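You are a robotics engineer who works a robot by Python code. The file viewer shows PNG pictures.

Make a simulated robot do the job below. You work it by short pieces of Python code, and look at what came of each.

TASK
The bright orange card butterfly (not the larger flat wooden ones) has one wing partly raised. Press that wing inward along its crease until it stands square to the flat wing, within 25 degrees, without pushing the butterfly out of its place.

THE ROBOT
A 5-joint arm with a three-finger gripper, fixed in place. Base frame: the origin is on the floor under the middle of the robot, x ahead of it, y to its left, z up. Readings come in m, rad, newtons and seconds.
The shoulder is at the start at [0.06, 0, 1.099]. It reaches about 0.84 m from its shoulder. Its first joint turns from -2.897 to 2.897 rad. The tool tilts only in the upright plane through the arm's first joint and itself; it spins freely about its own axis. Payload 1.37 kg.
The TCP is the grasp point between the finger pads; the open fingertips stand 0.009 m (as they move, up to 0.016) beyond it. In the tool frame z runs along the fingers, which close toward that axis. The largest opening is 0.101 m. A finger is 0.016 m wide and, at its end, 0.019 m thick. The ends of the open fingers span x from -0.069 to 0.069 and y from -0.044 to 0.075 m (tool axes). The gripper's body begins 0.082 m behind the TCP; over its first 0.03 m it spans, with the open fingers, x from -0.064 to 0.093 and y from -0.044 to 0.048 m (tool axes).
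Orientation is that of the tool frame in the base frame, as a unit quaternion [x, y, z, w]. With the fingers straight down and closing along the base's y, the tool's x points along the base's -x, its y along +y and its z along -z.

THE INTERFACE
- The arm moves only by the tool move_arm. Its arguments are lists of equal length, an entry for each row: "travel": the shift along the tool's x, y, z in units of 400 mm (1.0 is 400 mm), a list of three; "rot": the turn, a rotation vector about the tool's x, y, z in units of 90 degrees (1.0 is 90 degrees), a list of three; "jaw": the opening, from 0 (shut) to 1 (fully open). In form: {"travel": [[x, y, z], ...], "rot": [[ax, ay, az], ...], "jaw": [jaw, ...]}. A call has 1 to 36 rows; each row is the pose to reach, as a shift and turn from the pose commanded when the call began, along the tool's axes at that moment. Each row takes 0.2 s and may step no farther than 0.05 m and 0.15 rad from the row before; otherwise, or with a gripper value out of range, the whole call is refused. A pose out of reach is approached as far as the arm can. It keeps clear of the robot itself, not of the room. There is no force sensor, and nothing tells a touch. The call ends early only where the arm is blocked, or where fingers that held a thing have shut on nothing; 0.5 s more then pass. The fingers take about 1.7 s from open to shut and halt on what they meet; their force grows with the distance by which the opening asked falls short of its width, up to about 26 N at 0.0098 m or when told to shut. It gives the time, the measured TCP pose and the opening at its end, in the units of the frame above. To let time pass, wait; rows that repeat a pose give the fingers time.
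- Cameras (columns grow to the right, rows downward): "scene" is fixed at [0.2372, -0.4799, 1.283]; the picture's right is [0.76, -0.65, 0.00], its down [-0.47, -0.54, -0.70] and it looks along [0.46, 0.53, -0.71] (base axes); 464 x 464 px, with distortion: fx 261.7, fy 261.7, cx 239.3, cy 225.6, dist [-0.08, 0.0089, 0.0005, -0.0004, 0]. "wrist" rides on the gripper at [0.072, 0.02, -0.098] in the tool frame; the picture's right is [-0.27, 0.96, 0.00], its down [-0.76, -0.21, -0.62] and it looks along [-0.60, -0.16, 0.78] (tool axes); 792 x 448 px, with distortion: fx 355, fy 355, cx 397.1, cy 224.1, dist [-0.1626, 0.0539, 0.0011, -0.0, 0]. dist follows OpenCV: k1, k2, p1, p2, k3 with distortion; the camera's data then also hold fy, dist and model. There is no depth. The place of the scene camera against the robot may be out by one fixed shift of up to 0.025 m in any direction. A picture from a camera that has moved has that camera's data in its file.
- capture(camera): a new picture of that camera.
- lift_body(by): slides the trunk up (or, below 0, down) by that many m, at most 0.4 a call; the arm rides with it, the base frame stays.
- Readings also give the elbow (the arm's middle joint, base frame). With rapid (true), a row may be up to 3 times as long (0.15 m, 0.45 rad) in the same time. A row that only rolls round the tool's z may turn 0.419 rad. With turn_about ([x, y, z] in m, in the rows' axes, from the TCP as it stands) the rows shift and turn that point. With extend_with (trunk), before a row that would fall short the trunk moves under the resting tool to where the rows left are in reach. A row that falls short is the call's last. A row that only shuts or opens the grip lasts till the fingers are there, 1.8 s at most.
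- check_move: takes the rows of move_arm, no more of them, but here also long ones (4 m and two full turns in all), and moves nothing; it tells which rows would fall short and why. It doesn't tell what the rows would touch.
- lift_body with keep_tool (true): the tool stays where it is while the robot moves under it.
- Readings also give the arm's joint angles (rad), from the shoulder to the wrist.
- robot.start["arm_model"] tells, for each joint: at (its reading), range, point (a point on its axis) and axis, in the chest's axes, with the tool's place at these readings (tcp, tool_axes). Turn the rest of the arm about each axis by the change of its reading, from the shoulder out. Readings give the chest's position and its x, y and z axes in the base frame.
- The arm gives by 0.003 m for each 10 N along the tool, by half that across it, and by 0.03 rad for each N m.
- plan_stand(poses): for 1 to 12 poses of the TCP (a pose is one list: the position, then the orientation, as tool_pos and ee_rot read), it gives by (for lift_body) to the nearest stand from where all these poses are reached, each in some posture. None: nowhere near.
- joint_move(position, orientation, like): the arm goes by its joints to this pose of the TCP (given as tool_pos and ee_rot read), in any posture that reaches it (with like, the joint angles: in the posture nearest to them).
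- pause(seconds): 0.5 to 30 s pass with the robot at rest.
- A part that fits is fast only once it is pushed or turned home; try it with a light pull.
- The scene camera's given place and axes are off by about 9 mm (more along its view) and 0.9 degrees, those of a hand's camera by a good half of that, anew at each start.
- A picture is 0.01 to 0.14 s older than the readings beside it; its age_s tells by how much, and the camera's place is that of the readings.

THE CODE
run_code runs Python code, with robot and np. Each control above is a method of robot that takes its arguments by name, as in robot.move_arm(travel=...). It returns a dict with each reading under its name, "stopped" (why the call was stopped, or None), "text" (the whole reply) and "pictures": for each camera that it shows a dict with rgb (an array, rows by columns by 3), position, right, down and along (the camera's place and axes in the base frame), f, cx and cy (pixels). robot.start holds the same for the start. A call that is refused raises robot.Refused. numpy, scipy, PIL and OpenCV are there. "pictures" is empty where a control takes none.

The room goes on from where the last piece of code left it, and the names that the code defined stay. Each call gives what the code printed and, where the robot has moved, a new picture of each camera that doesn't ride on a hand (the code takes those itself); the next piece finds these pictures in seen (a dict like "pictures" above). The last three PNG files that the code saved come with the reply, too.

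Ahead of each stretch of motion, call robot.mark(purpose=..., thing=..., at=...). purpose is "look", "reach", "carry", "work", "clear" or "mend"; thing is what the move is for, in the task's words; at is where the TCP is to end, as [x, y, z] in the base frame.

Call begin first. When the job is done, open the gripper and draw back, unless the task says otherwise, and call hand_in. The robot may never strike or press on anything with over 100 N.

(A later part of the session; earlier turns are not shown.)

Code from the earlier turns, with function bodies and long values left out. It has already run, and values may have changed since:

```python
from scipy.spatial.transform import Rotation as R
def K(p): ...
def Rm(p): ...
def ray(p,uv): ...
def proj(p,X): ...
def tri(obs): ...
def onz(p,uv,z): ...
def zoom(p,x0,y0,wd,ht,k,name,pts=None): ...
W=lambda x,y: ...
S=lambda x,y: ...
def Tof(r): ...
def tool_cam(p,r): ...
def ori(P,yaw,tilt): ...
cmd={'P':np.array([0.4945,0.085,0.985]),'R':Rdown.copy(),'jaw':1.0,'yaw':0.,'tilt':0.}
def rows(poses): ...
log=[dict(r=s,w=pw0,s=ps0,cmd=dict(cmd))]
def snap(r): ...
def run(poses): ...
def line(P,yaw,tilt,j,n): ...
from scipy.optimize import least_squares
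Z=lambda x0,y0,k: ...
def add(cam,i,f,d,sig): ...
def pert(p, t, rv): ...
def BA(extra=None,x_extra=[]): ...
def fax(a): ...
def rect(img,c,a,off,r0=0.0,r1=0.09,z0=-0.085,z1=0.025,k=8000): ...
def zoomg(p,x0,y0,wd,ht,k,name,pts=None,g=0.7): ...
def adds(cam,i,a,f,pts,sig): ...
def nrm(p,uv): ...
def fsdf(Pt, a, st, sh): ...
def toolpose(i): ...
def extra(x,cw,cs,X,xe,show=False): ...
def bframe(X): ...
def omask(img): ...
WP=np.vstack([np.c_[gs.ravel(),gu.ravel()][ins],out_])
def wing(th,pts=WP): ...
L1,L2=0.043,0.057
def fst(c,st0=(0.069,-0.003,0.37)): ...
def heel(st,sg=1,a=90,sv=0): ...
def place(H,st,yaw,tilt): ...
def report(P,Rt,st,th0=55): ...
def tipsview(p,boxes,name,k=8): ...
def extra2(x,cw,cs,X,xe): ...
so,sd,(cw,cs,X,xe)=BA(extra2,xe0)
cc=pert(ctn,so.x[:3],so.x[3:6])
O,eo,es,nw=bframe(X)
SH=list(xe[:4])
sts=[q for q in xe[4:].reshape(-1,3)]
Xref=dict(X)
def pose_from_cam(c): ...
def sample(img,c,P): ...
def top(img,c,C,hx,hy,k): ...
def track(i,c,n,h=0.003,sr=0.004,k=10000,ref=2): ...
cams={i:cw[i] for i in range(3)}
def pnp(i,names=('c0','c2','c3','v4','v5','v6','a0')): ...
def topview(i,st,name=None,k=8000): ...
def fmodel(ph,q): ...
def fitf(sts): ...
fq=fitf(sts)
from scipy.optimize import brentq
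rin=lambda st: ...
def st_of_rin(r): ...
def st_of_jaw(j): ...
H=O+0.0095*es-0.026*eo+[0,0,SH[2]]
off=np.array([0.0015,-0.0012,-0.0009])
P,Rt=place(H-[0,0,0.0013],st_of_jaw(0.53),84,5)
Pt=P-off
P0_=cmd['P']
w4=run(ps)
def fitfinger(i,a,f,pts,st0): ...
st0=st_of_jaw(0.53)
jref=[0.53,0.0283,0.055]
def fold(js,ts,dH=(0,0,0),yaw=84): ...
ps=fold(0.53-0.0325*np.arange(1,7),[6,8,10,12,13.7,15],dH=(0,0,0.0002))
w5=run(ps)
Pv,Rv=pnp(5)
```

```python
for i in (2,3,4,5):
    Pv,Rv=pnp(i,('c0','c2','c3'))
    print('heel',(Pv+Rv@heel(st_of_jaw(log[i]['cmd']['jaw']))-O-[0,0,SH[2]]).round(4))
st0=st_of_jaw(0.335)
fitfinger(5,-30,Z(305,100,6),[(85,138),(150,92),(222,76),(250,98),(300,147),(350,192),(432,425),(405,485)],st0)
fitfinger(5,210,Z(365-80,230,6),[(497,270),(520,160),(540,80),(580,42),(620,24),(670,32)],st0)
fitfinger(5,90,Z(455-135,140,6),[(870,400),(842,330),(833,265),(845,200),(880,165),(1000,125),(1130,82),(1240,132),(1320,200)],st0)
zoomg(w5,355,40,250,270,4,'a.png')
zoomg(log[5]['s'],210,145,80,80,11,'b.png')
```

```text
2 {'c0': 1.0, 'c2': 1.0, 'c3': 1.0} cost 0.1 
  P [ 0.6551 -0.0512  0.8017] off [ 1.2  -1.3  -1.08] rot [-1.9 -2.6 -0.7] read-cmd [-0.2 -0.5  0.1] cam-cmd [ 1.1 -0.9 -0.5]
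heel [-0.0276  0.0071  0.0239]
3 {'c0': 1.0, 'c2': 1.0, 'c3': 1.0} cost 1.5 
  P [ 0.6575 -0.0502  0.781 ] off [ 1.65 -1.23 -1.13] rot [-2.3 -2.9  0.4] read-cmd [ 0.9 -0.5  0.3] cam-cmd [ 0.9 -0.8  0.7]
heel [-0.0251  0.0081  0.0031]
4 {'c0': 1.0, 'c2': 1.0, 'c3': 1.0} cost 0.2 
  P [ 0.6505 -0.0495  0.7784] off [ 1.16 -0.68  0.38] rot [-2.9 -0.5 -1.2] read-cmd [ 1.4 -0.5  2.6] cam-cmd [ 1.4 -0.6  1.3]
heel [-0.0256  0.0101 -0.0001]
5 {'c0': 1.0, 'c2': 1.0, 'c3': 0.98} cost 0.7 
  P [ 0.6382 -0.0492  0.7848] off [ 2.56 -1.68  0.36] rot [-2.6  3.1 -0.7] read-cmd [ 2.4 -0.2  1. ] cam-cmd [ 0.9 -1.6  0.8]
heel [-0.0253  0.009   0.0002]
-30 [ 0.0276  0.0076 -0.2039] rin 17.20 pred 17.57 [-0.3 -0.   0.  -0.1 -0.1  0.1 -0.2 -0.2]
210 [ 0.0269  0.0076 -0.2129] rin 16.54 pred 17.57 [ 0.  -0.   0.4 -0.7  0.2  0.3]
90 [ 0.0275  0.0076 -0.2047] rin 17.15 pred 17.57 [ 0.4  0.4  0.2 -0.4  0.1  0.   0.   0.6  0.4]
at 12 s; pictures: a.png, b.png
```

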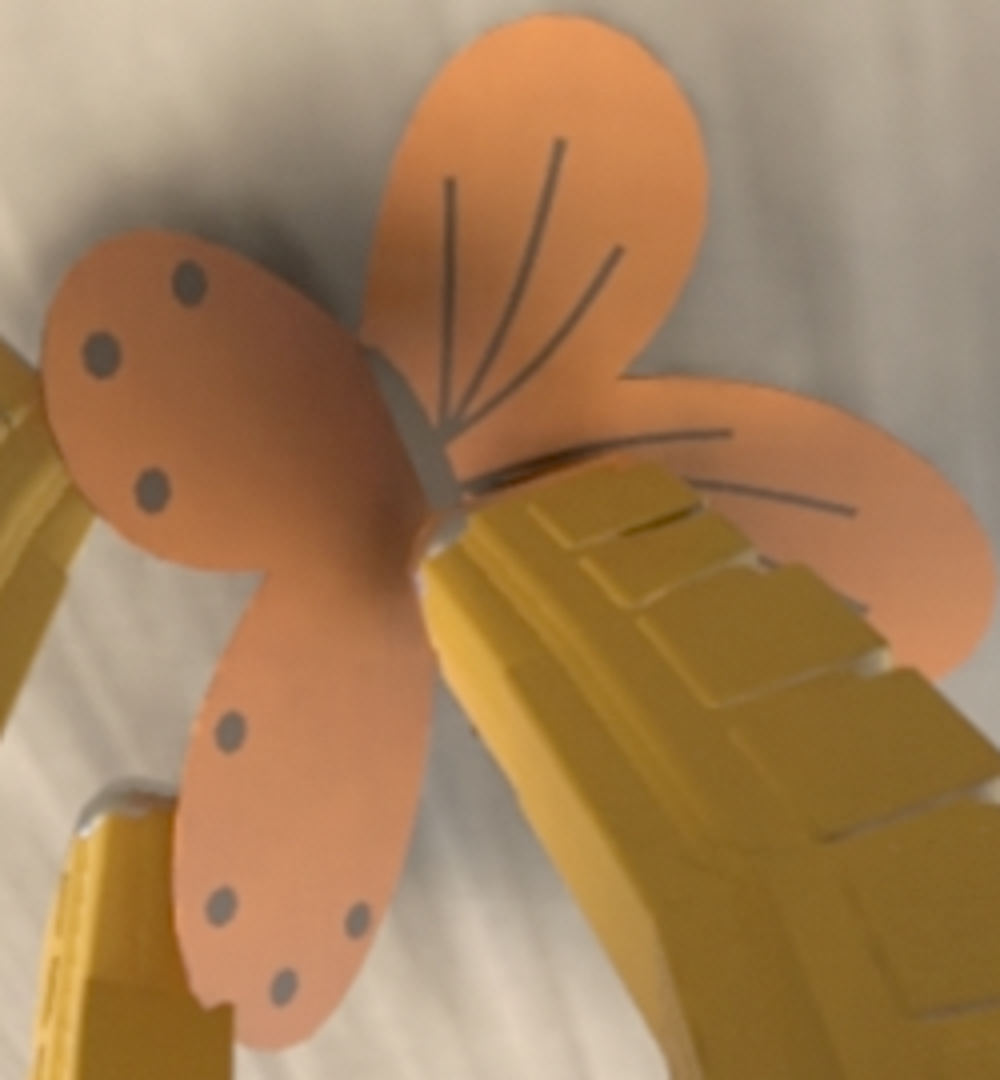

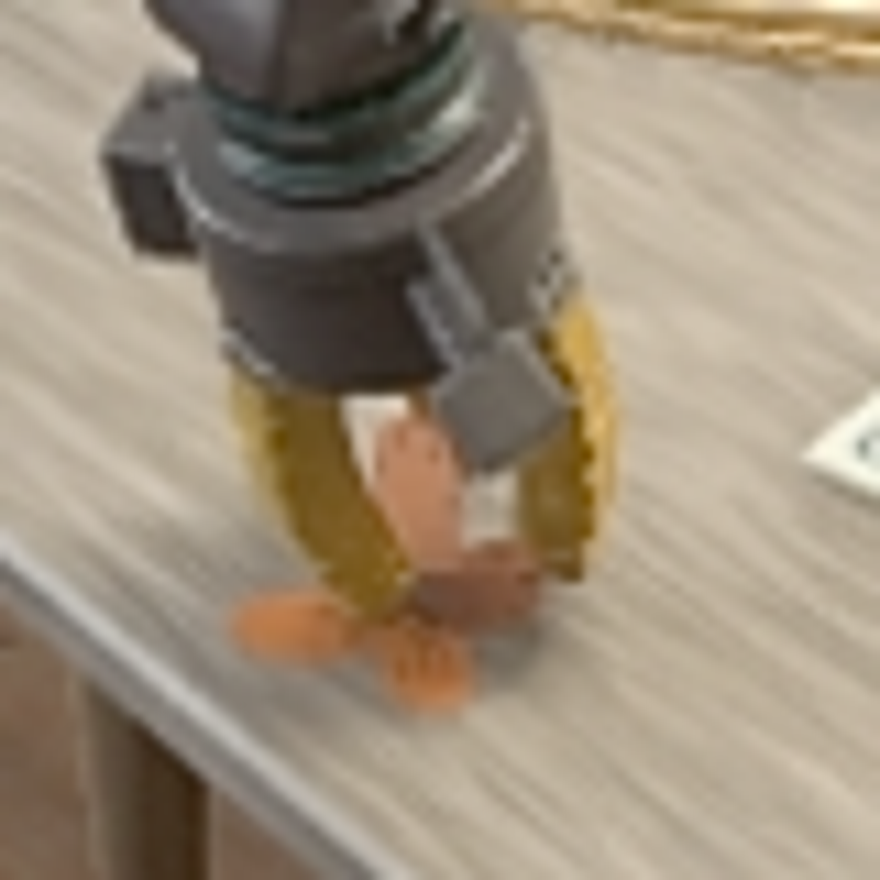

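```python
th_ref=np.degrees(np.arccos(nw[2]))
def bpt(n,x):
    q=Xref[n]-O
    if n[0]=='s' or n in('nr','a1'): q=R.from_rotvec(-es*(x[6]-np.radians(th_ref))).apply(q)
    return O+x[:3]+R.from_rotvec(x[3:6]).apply(q)
def bfit(i,f,d,free=False,sd_=None,fs=None,th0=1.1):
    def res(x):
        r=[(proj(cams[i],bpt(n,x))[0]-f(*q))/0.35 for n,q in d.items()]
        if sd_: r+=[(proj(cs,bpt(n,x))[0]-fs(*q))/0.5 for n,q in sd_.items()]
        k=30 if free else 1
        return np.r_[np.concatenate(r),x[2]/0.0003/k,x[3:5]/0.004/k]
    r=least_squares(res,[0,0,0,0,0,0,th0],x_scale=0.001);x=r.x
    print('shift mm',(x[:3]*1000).round(1),'rot deg',np.degrees(x[3:6]).round(1),'wing %.1f'%np.degrees(x[6]),'cost %.1f'%r.cost);return x
d4=dict(s0=(311,942),s1=(242,1013),s2=(190,934),s3=(205,756),s4=(145,509),s5=(103,366),s6=(186,294),v4=(606,266),v5=(559,156),v6=(445,191),nf=(590,393),nr=(246,593),a0=(515,696))
d5=dict(s0=(358,919),s1=(284,986),s2=(221,906),s3=(230,732),s4=(152,490),s5=(101,355),s6=(189,283),v2=(857,513),v3=(734,433),v4=(622,247),v5=(561,139),v6=(450,177),nf=(617,378),nr=(268,571))
for fr in(False,True):
    x4=bfit(4,Z(370,45,4),d4,fr);x5=bfit(5,Z(355,40,4),d5,fr)
```

```text
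shift mm [-0.1  0.1 -0.2] rot deg [-0.1 -0.  -0.1] wing 55.1 cost 5.9
shift mm [-8.  -2.3 -0.1] rot deg [-0.   0.1  4.5] wing 60.4 cost 6.7
shift mm [-0.1  0.1 -0.2] rot deg [-0.1 -0.3 -0.1] wing 54.8 cost 5.5
shift mm [-8.  -2.4 -0.1] rot deg [-0.1  0.4  4.5] wing 60.7 cost 6.3
at 12 s; pictures: none, as the robot has not moved
```

```python
jref=[0.335,0.0171,0.057]
def wingx(x,th,dx=0):
    return O+x[:3]+dx*eo+R.from_rotvec(x[3:6]).apply(wing(th)-O)
Pv,Rv=pose_from_cam(cams[5]);st=st_of_jaw(0.335)
for a in(90,-30,210):
    Q=(wingx(x5,60.4)-Pv)@Rv;e=fsdf(Q,a,st,SH);print(a,round(e.min()*1000,1),WP[e.argmin()]*1000,Q[e.argmin()].round(4))
Hn=Pv+Rv@heel(st)
for j,tilt in((0.335,15),(0.3025,16.5),(0.27,18),(0.2375,19.5),(0.205,21),(0.1725,22),(0.14,23),(0.11,24)):
    st=st_of_jaw(j);P,Rt=place(Hn,st,84,tilt);o=[]
    for dx in(0.004,0.002,0,-0.002,-0.004):
        ok=[th for th in range(55,135) if min(fsdf((wingx(x5,th,dx)-P)@Rt,a,st,SH).min() for a in(90,-30,210))>-0.0008]
        o.append(f'{dx*1000:.0f}:{(ok[0],ok[-1]) if ok else None}')
    print(j,tilt,'rin %.1f'%(rin(st)*1000),o)
```

```text
90 4.0 [14.  8.] [-0.005   0.0157  0.0077]
-30 -0.5 [-16.  30.] [ 0.0225 -0.0048 -0.0067]
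210 -1.6 [29. 44.] [-0.0231 -0.0067 -0.0185]
0.335 15 rin 17.1 ['4:(70, 110)', '2:(66, 100)', '0:(63, 89)', '-2:(60, 78)', '-4:(57, 67)']
0.3025 16.5 rin 15.2 ['4:(76, 110)', '2:(71, 101)', '0:(68, 91)', '-2:(65, 81)', '-4:(62, 71)']
0.27 18 rin 13.4 ['4:(82, 111)', '2:(77, 103)', '0:(73, 93)', '-2:(71, 83)', '-4:(68, 74)']
0.2375 19.5 rin 11.5 ['4:(87, 111)', '2:(83, 104)', '0:(79, 95)', '-2:(76, 86)', '-4:(73, 76)']
0.205 21 rin 9.7 ['4:(92, 112)', '2:(88, 105)', '0:(84, 97)', '-2:(81, 88)', '-4:(78, 79)']
0.1725 22 rin 7.8 ['4:(97, 113)', '2:(93, 106)', '0:(89, 98)', '-2:(85, 90)', '-4:None']
0.14 23 rin 6.0 ['4:(103, 114)', '2:(98, 107)', '0:(94, 100)', '-2:(90, 91)', '-4:None']
0.11 24 rin 4.3 ['4:(109, 114)', '2:(104, 108)', '0:(99, 101)', '-2:None', '-4:None']
at 12 s; pictures: none, as the robot has not moved
```

```python
ps=fold([0.3025,0.27,0.2375],[16.5,18,19.5],dH=(0.0045,0.001,0.0004))
for q in ps: print(q[0].round(4),q[1:])
robot.mark(purpose='work',thing='raised wing of the orange card butterfly',at=ps[-1][0].tolist())
w6=run(ps)
Pv,Rv=pnp(6,('c0','c2','c3'));print('heel',Pv+Rv@heel(st_of_jaw(cmd['jaw']))-O-[0,0,SH[2]])
zoom(w6,0,0,792,448,2,'a.png')
zoomg(w6,355,40,250,270,4,'b.png')
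```

```text
[ 0.6356 -0.0475  0.7844] (84, 15, 0.3025)
[ 0.6348 -0.0469  0.785 ] (84, 16.5, 0.27)
[ 0.6339 -0.0464  0.7853] (84, 18, 0.2375)
[ 0.6331 -0.0458  0.7855] (84, 19.5, 0.2375)
t: 13.4
tool_pos: [0.6332, -0.0467, 0.7875]
ee_rot: [-0.66, 0.732, -0.124, 0.116]
grip_width: 0.0232
joint angles: [0.08, 1.141, 0.0, 1.414, 0.0, 0.246, -1.546]
elbow: [0.3796, -0.0278, 1.2104]
joints allow a turn about the tool's z of: [4.538, -1.396]
trunk travel left (down, up): [-0.498, 0.092]
chest position: [0.0005, 0.0004, 1.0989]
chest axes: [[1.0, 0.0, -0.0004], [0.0, 1.0, -0.0006], [0.0004, 0.0006, 1.0]]
stopped None cmd [ 0.63305566 -0.04583931  0.78552333]
6 {'c0': 0.99, 'c2': 0.99, 'c3': 0.97} cost 1.7 
  P [ 0.6355 -0.0467  0.7856] off [ 2.42 -0.87  0.08] rot [-2.  -1.6 -1.1] read-cmd [ 0.1 -0.9  2. ] cam-cmd [0.1 0.2 0.8]
heel [-0.02094122  0.01082021  0.0002727 ]
at 13 s; pictures: scene, a.png, b.png
```

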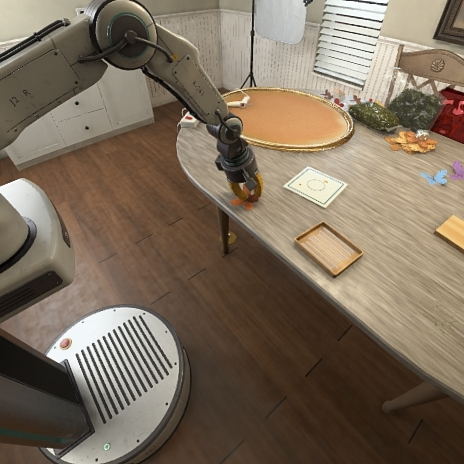

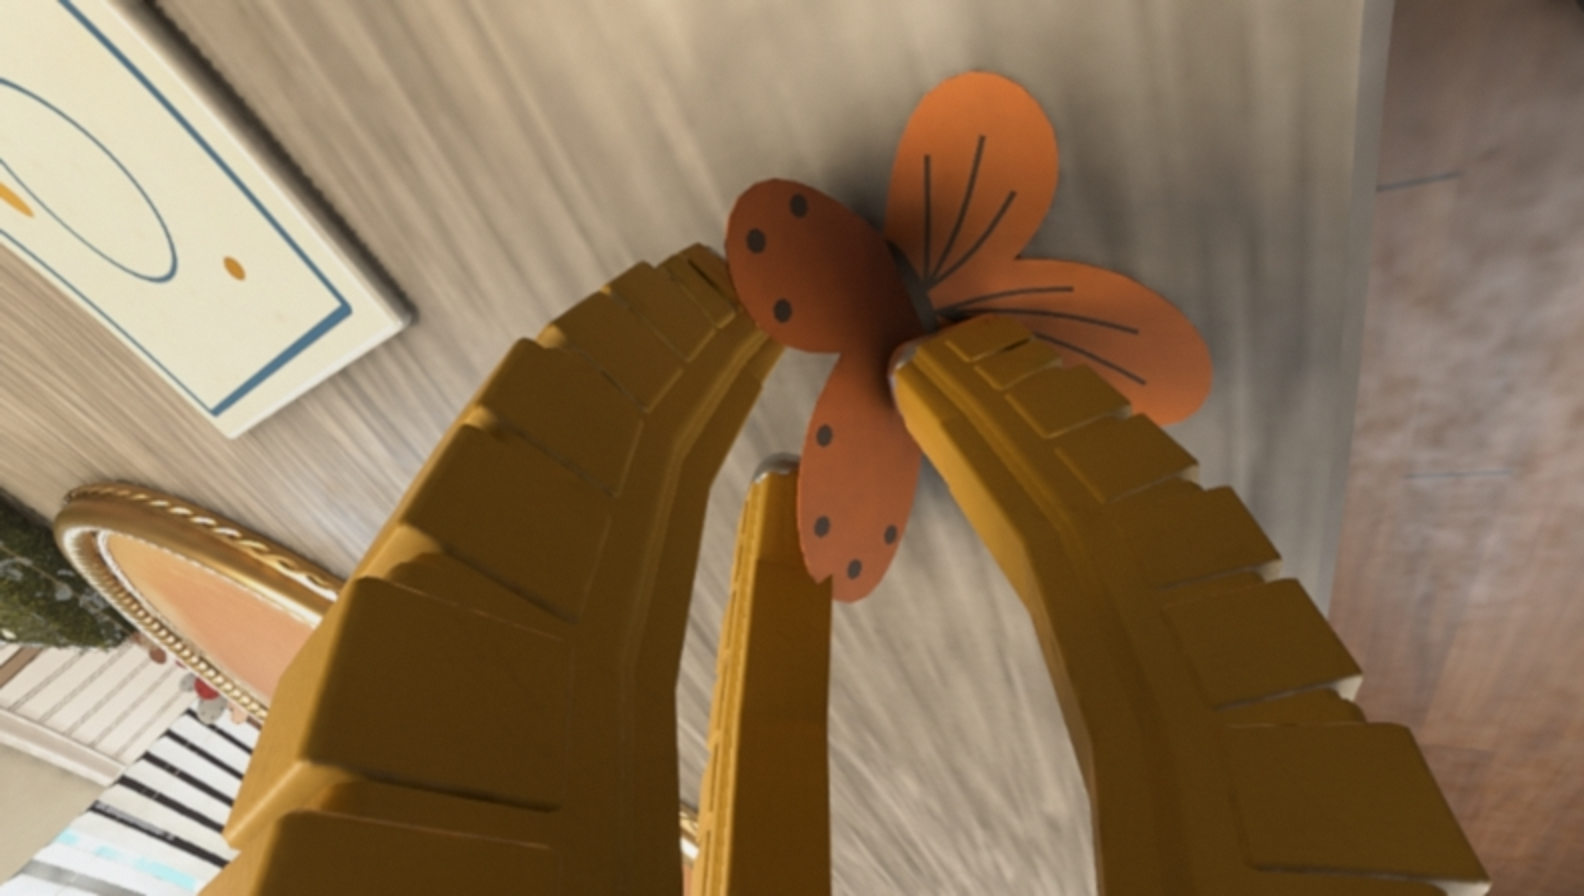

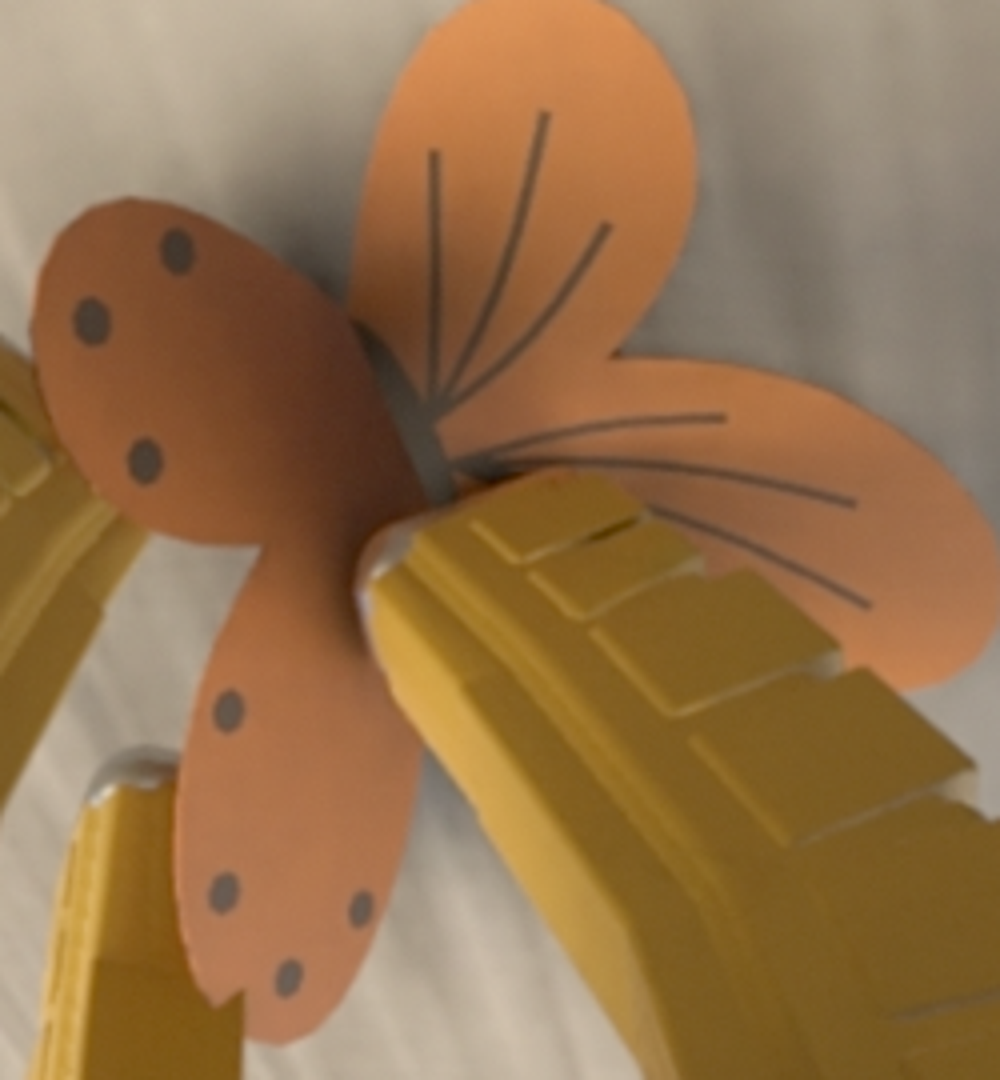

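```python
d6=dict(s0=(361,909),s1=(289,977),s2=(224,892),s3=(228,711),s4=(144,461),s5=(92,321),s6=(177,251),v1=(872,607),v2=(857,504),v3=(727,417),v4=(609,224),v5=(546,111),v6=(434,149),nf=(608,358),nr=(263,545))
for fr in(True,False): x6=bfit(6,Z(355,40,4),d6,fr)
st=st_of_jaw(0.2375)
for a in(90,-30,210):
    Q=(wingx(x6,np.degrees(x6[6]))-Pv)@Rv;e=fsdf(Q,a,st,SH);print(a,round(e.min()*1000,1),WP[e.argmin()]*1000,Q[e.argmin()].round(4))
fitfinger(6,90,Z(355,40,4),[(385,678),(362,625),(356,580),(372,540),(400,520),(480,492),(565,468),(635,505),(690,545)],st)
topview(6,st,'a.png')
zoomg(w6,440,140,100,70,12,'b.png')
```

```text
shift mm [-9.  -2.5 -0.2] rot deg [ 0.1 -0.2  5.2] wing 67.6 cost 5.7
shift mm [-9.  -2.6 -0.2] rot deg [ 0.  -0.1  5.2] wing 67.8 cost 6.1
90 -0.2 [16. 12.] [-0.0045  0.0134  0.0039]
-30 0.3 [-12.   29.6] [ 0.0216 -0.0032 -0.0077]
210 -1.8 [30. 44.] [-0.0207 -0.0051 -0.0209]
90 [ 0.0223  0.0071 -0.2742] rin 12.05 pred 11.54 [ 0.1  0.5  0.1 -0.   0.5  0.2  0.1  0.6  0.5]
at 13 s; pictures: a.png, b.png
```

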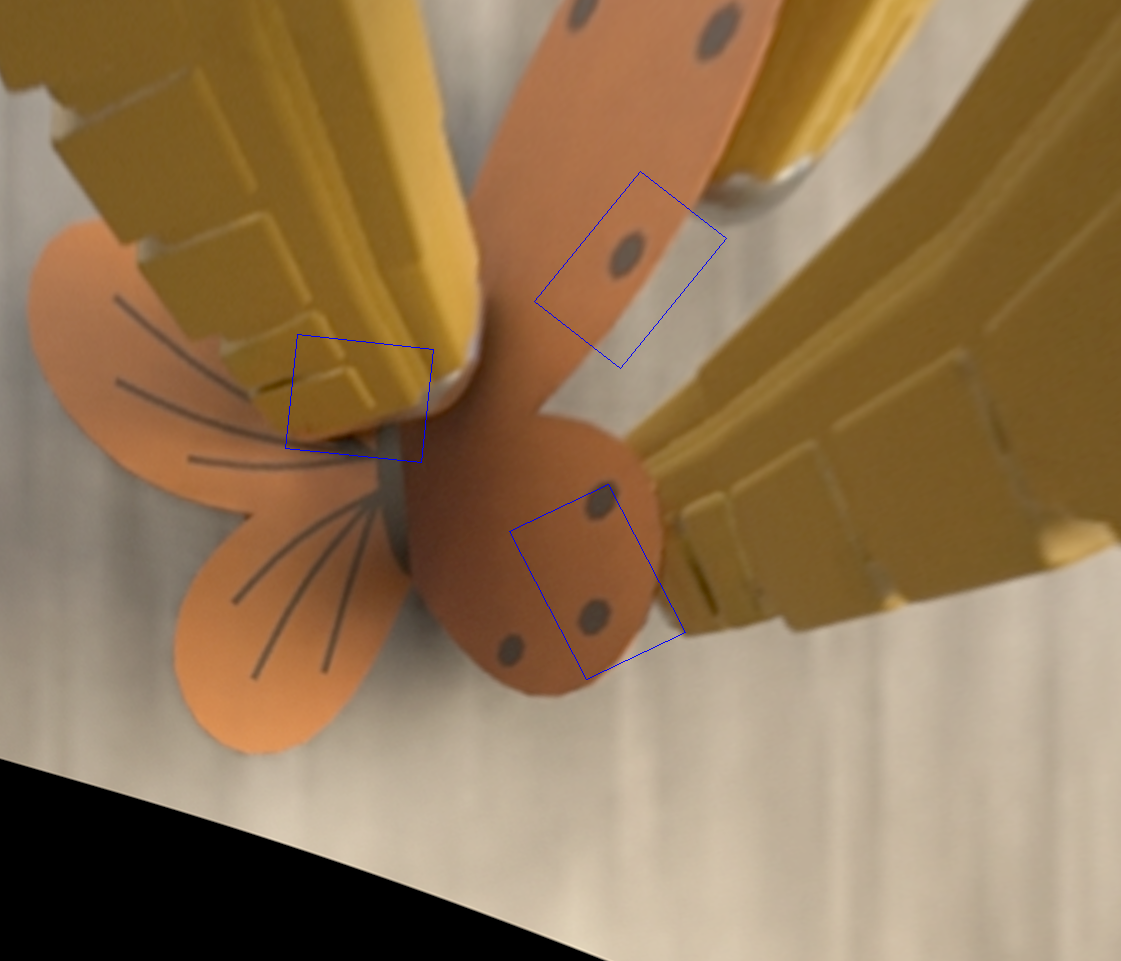

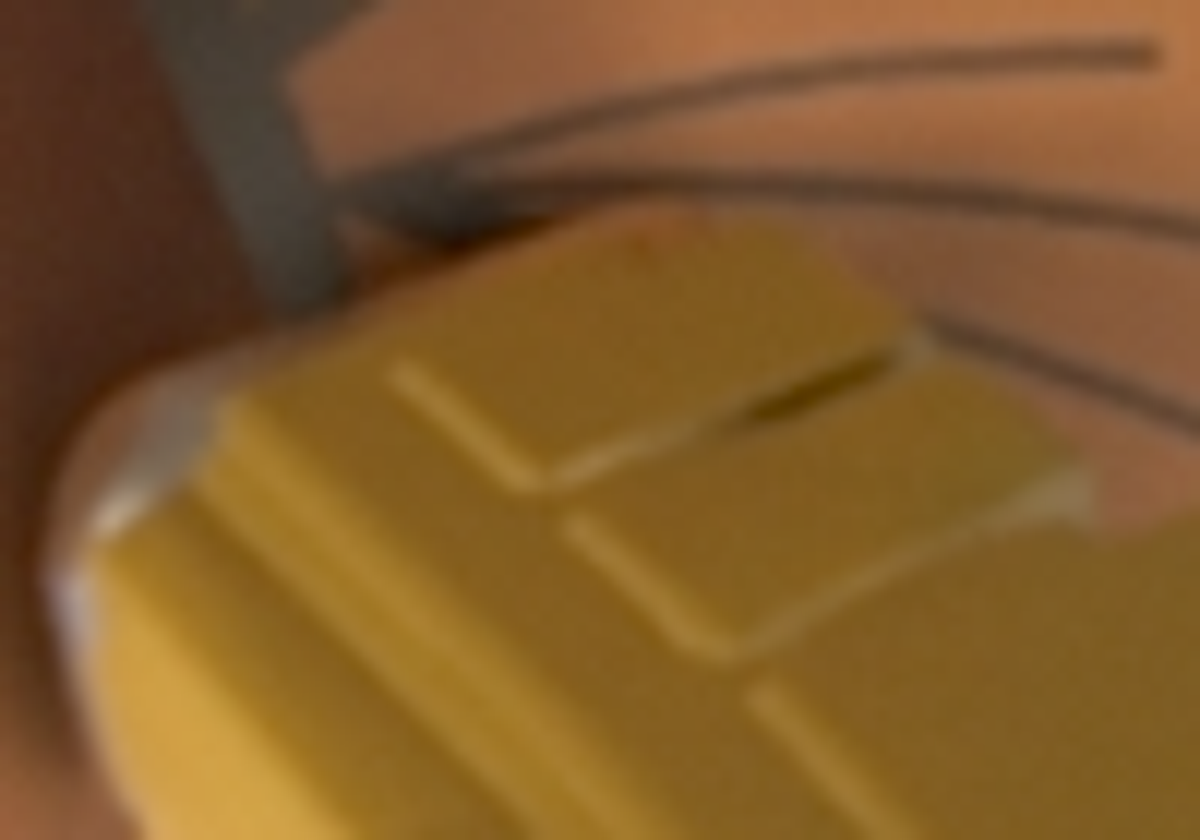

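```python
jref=[0.2375,0.0118,0.054]
ps=fold([0.205,0.1725],[20.5,21.5],dH=(0.001,0.0005,0.0))
robot.mark(purpose='work',thing='raised wing of the orange card butterfly',at=ps[-1][0].tolist())
w7=run(ps)
Pv,Rv=pnp(7,('c0','c2','c3'));print('heel',Pv+Rv@heel(st_of_jaw(cmd['jaw']))-O-[0,0,SH[2]])
zoom(w7,0,0,792,448,2,'a.png')
zoomg(w7,355,40,250,270,4,'b.png')
```

```text
t: 15.1
tool_pos: [0.6307, -0.0453, 0.7859]
ee_rot: [-0.658, 0.73, -0.134, 0.126]
grip_width: 0.0176
joint angles: [0.079, 1.129, 0.0, 1.468, 0.0, 0.175, -1.545]
elbow: [0.3792, -0.0267, 1.2112]
joints allow a turn about the tool's z of: [4.538, -1.396]
trunk travel left (down, up): [-0.498, 0.092]
chest position: [0.0005, 0.0003, 1.0989]
chest axes: [[1.0, 0.0, -0.0004], [0.0, 1.0, -0.0006], [0.0004, 0.0006, 1.0]]
stopped None cmd [ 0.62993234 -0.04494495  0.78496308]
7 {'c0': 0.99, 'c2': 0.99, 'c3': 0.96} cost 1.8 
  P [ 0.6327 -0.0461  0.7847] off [ 2.77 -1.19 -0.24] rot [-1.3  2.6 -2.1] read-cmd [ 0.8 -0.4  0.9] cam-cmd [ 0.4 -0.8  0.8]
heel [-2.01740582e-02  1.10618747e-02 -4.07876219e-05]
at 15 s; pictures: scene, a.png, b.png
```

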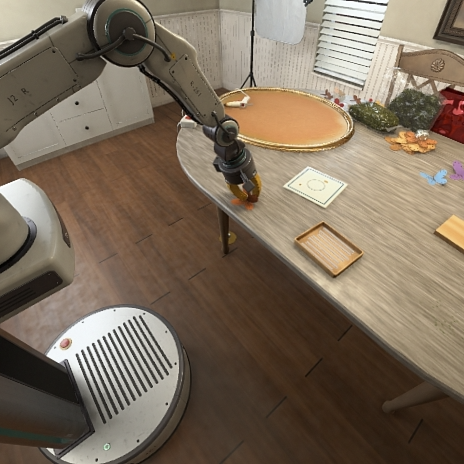

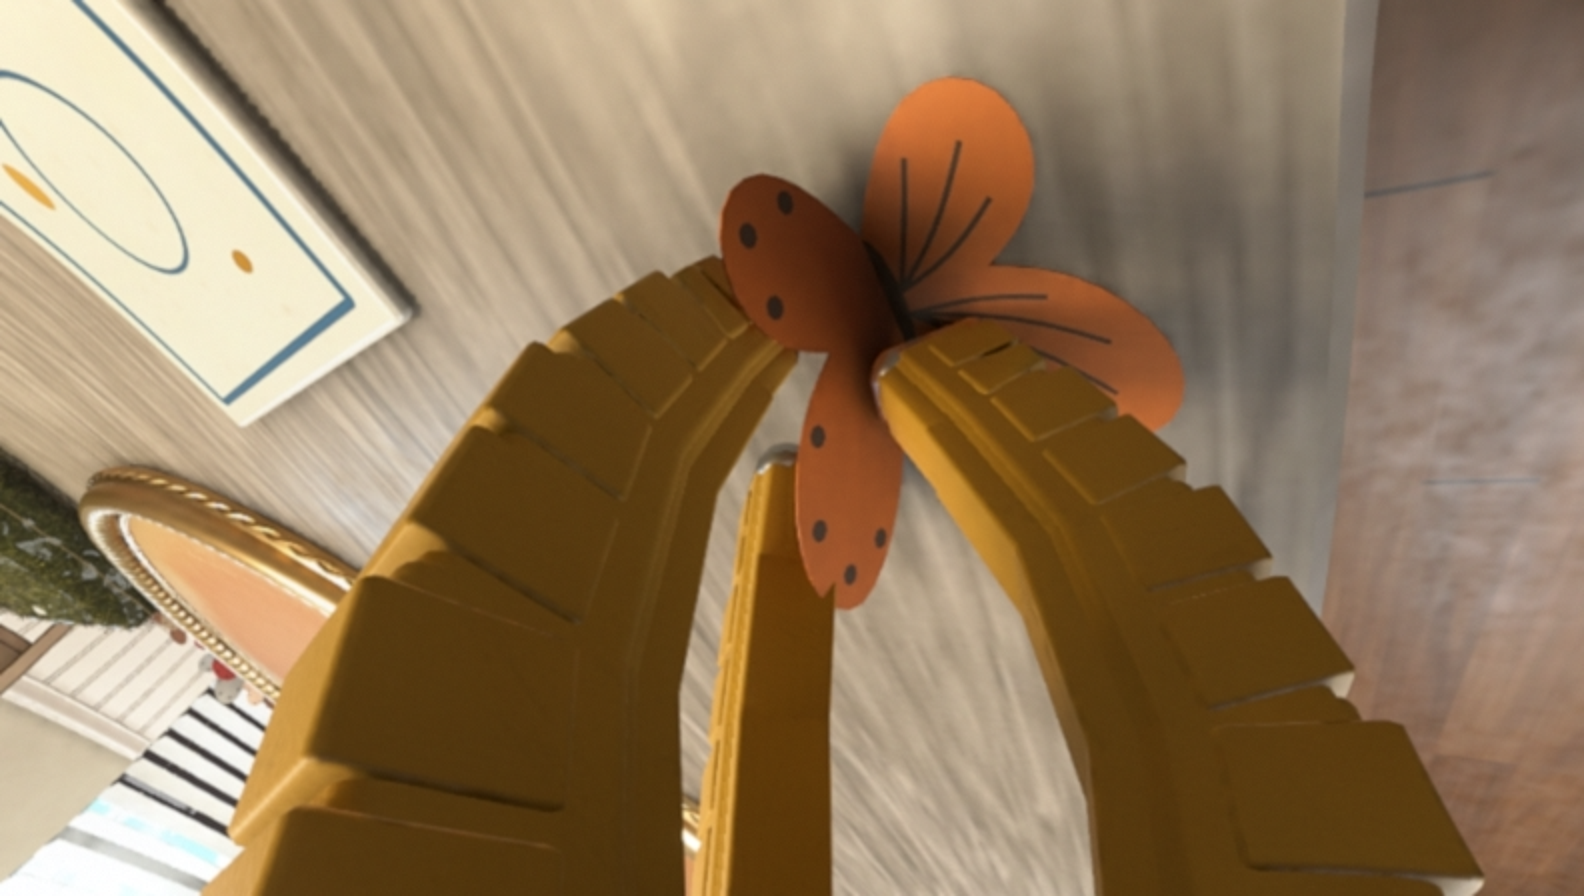

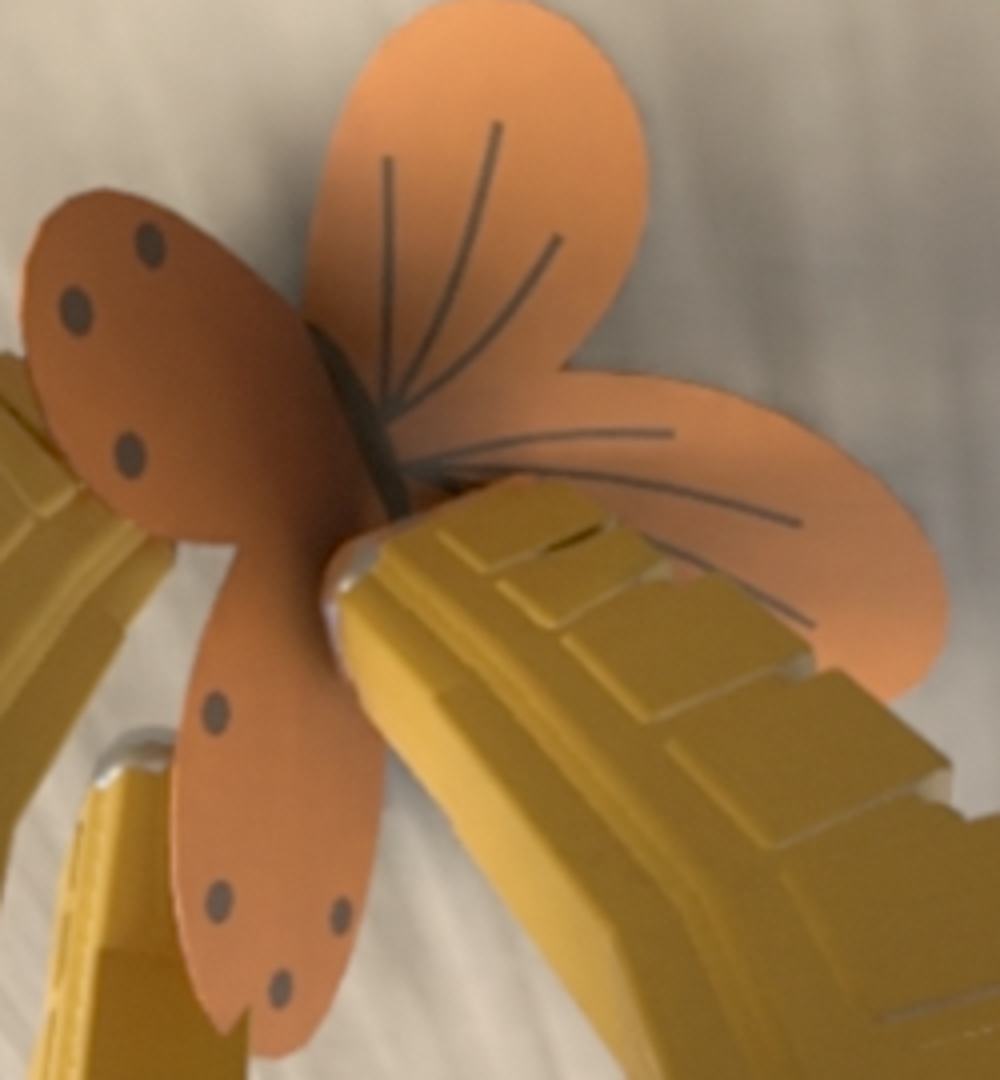

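```python
d7=dict(s0=(341,915),s1=(280,989),s2=(219,901),s3=(216,713),s4=(130,455),s5=(76,311),s6=(150,245),v1=(816,627),v2=(802,524),v3=(675,434),v4=(561,236),v5=(498,122),v6=(388,156),nf=(560,371),nr=(237,545))
for fr in(True,False): x7=bfit(7,Z(355,40,4),d7,fr)
st=st_of_jaw(0.1725)
for a in(90,-30,210):
    Q=(wingx(x7,np.degrees(x7[6]))-Pv)@Rv;e=fsdf(Q,a,st,SH);print(a,round(e.min()*1000,1),WP[e.argmin()]*1000,Q[e.argmin()].round(4))
fitfinger(7,90,Z(355,40,4),[(360,703),(335,655),(322,605),(335,555),(365,532),(445,502),(520,476),(598,512),(655,550)],st)
```

```text
shift mm [-7.4 -3.  -0.5] rot deg [ 0.2 -0.3  3.4] wing 78.5 cost 4.6
shift mm [-7.4 -3.1 -0.4] rot deg [ 0.  -0.1  3.3] wing 78.7 cost 6.2
90 -0.4 [17. 13.] [-0.0045  0.01    0.0024]
-30 0.7 [-7. 27.] [ 0.0187 -0.0011 -0.0082]
210 -1.8 [31. 44.] [-0.0195 -0.0045 -0.0244]
90 [ 0.019   0.0067 -0.3174] rin 8.94 pred 8.29 [ 0.2  0.3  0.3 -0.1  0.5  0.2  0.1  0.6  0.6]
at 15 s; pictures: none, as the robot has not moved
```

```python
jref=[0.1725,0.0086,0.051]
ps=fold([0.14,0.1075],[23.2,25],dH=(0.0025,0.0015,0.0))
print(robot.check_move(**rows(ps))['text'])
robot.mark(purpose='work',thing='raised wing of the orange card butterfly',at=ps[-1][0].tolist())
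w8=run(ps)
Pv,Rv=pnp(8,('c0','c2','c3'));print('heel',Pv+Rv@heel(st_of_jaw(cmd['jaw']))-O-[0,0,SH[2]])
zoom(w8,0,0,792,448,2,'a.png')
zoomg(w8,345,40,250,270,4,'b.png')
```

```text
every row is in reach
t: 16.9
tool_pos: [0.6295, -0.0433, 0.7844]
ee_rot: [-0.652, 0.727, -0.157, 0.149]
grip_width: 0.011
joint angles: [0.077, 1.115, 0.0, 1.548, 0.0, 0.042, -1.539]
elbow: [0.3779, -0.0225, 1.2154]
joints allow a turn about the tool's z of: [4.538, -1.396]
trunk travel left (down, up): [-0.498, 0.092]
chest position: [0.0005, 0.0003, 1.0989]
chest axes: [[1.0, 0.0, -0.0004], [0.0, 1.0, -0.0006], [0.0004, 0.0006, 1.0]]
stopped None cmd [ 0.62811738 -0.04305535  0.78460863]
8 {'c0': 0.99, 'c2': 0.99, 'c3': 0.96} cost 0.8 
  P [ 0.6308 -0.0443  0.7844] off [ 2.66 -1.24 -0.16] rot [-0.4  0.9 -4.1] read-cmd [ 1.4 -0.2 -0.2] cam-cmd [ 0.9 -1.4 -0.4]
heel [-0.01841191  0.01258453 -0.00013344]
at 17 s; pictures: scene, a.png, b.png
```

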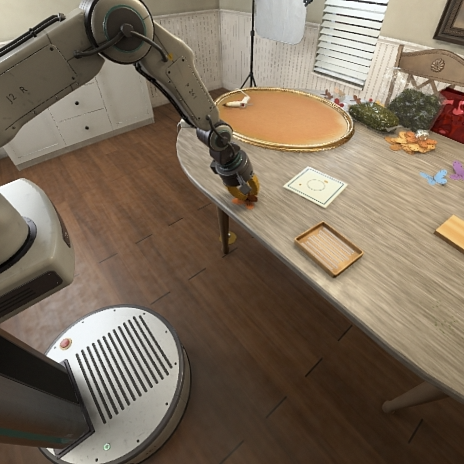

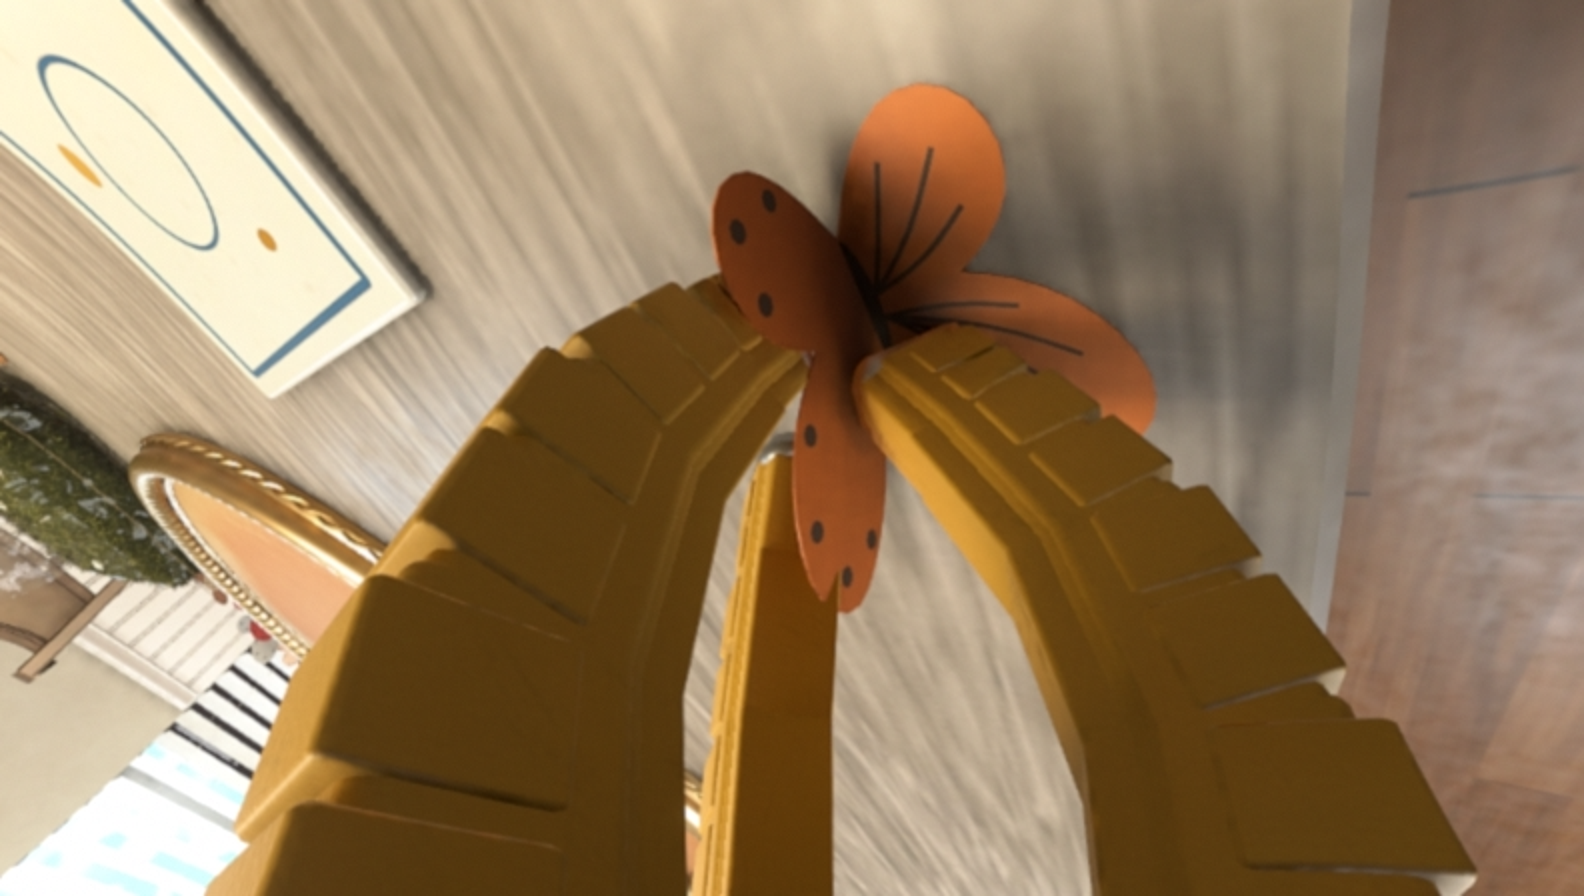

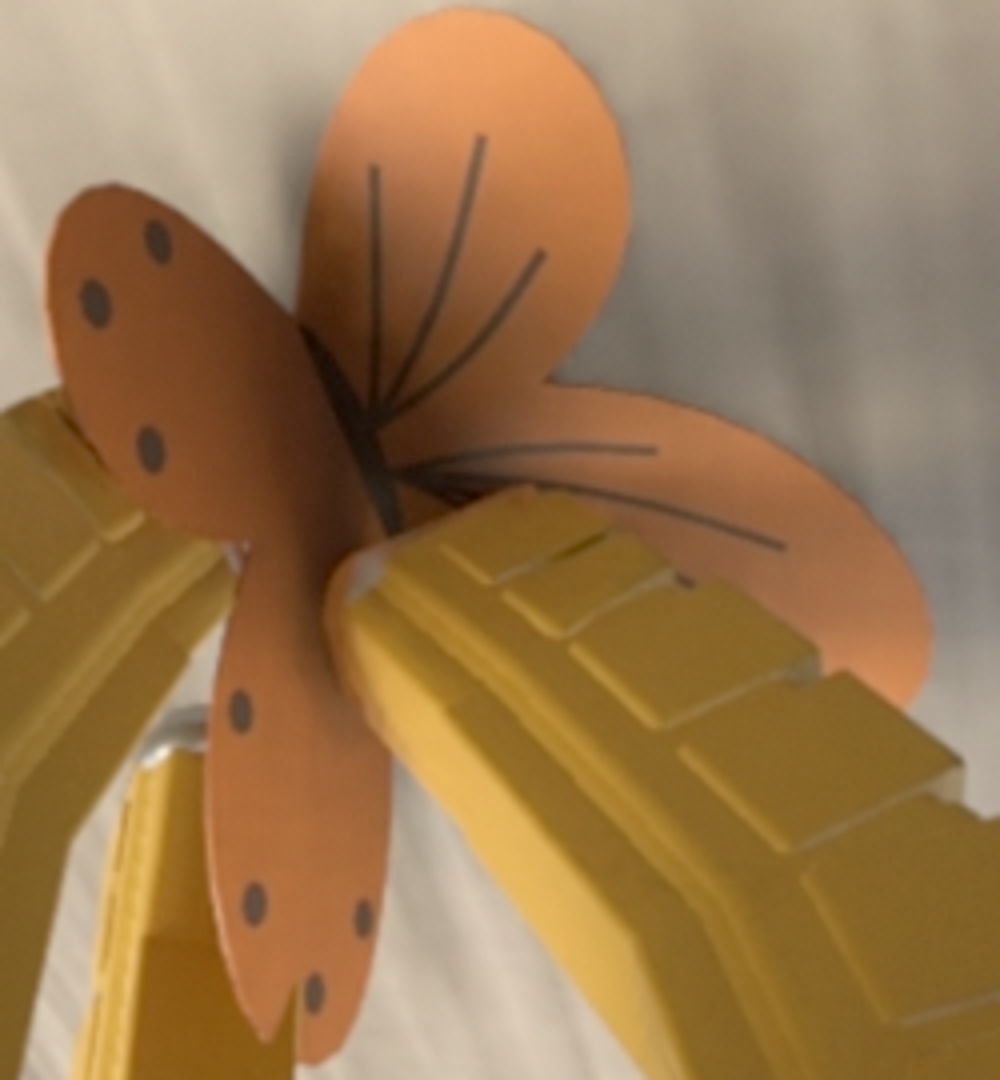

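```python
d8=dict(s0=(363,918),s1=(314,993),s2=(254,904),s3=(241,711),s4=(150,449),s5=(95,303),s6=(158,242),v2=(786,548),v3=(657,451),v4=(544,251),v5=(482,135),v6=(374,165),nf=(543,382),nr=(250,542))
for fr in(True,False): x8=bfit(8,Z(345,40,4),d8,fr)
st=st_of_jaw(0.1075)
for a in(90,-30,210):
    Q=(wingx(x8,np.degrees(x8[6]))-Pv)@Rv;e=fsdf(Q,a,st,SH);print(a,round(e.min()*1000,1),WP[e.argmin()]*1000,Q[e.argmin()].round(4))
fitfinger(8,90,Z(345,40,4),[(368,722),(340,675),(324,620),(335,572),(365,548),(445,515),(520,485),(598,520),(655,555)],st)
```

```text
shift mm [-4.2 -2.2 -0.2] rot deg [0.2 0.1 2.5] wing 90.3 cost 3.7
shift mm [-4.2 -2.3 -0.1] rot deg [0.1 0.  2.3] wing 90.3 cost 4.2
90 -0.3 [18. 14.] [-0.0046  0.0068  0.0014]
-30 -0.3 [ 2. 24.] [ 0.0111  0.0005 -0.0069]
210 -1.9 [32. 44.] [-0.0188 -0.0038 -0.0266]
90 [ 0.0155  0.006  -0.3644] rin 5.60 pred 5.28 [ 0.2  0.3  0.4 -0.   0.5  0.2  0.3  0.7  0.7]
at 17 s; pictures: none, as the robot has not moved
```

```python
ps=fold([0.1075]*3,[27.2,30,32],dH=(0.0015,0.001,0.0003))[1:]
print(robot.check_move(**rows(ps))['text'])
robot.mark(purpose='work',thing='raised wing of the orange card butterfly',at=ps[-1][0].tolist())
w9=run(ps)
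Pv,Rv=pnp(9,('c0','c2','c3'));print('heel',Pv+Rv@heel(st_of_jaw(cmd['jaw']))-O-[0,0,SH[2]])
zoom(w9,0,0,792,448,2,'a.png')
zoomg(w9,345,40,250,270,4,'b.png')
```

```text
every row is in reach
t: 18.1
tool_pos: [0.6277, -0.042, 0.7881]
ee_rot: [-0.642, 0.715, -0.199, 0.191]
grip_width: 0.011
joint angles: [0.073, 1.103, 0.0, 1.67, 0.0, -0.19, -1.536]
elbow: [0.3734, -0.0244, 1.2203]
joints allow a turn about the tool's z of: [4.538, -1.396]
trunk travel left (down, up): [-0.498, 0.092]
chest position: [0.0004, 0.0003, 1.0989]
chest axes: [[1.0, 0.0, -0.0004], [0.0, 1.0, -0.0006], [0.0004, 0.0006, 1.0]]
stopped None cmd [ 0.62727847 -0.04191963  0.78707426]
9 {'c0': 0.98, 'c2': 0.98, 'c3': 0.94} cost 1.1 
  P [ 0.631  -0.0429  0.7878] off [ 3.7  -0.97  0.7 ] rot [ 3.8 -1.2 -5. ] read-cmd [ 0.4 -0.1  1. ] cam-cmd [ 1.5 -0.6  0. ]
heel [-0.0162418   0.013934    0.00099574]
at 18 s; pictures: scene, a.png, b.png
```

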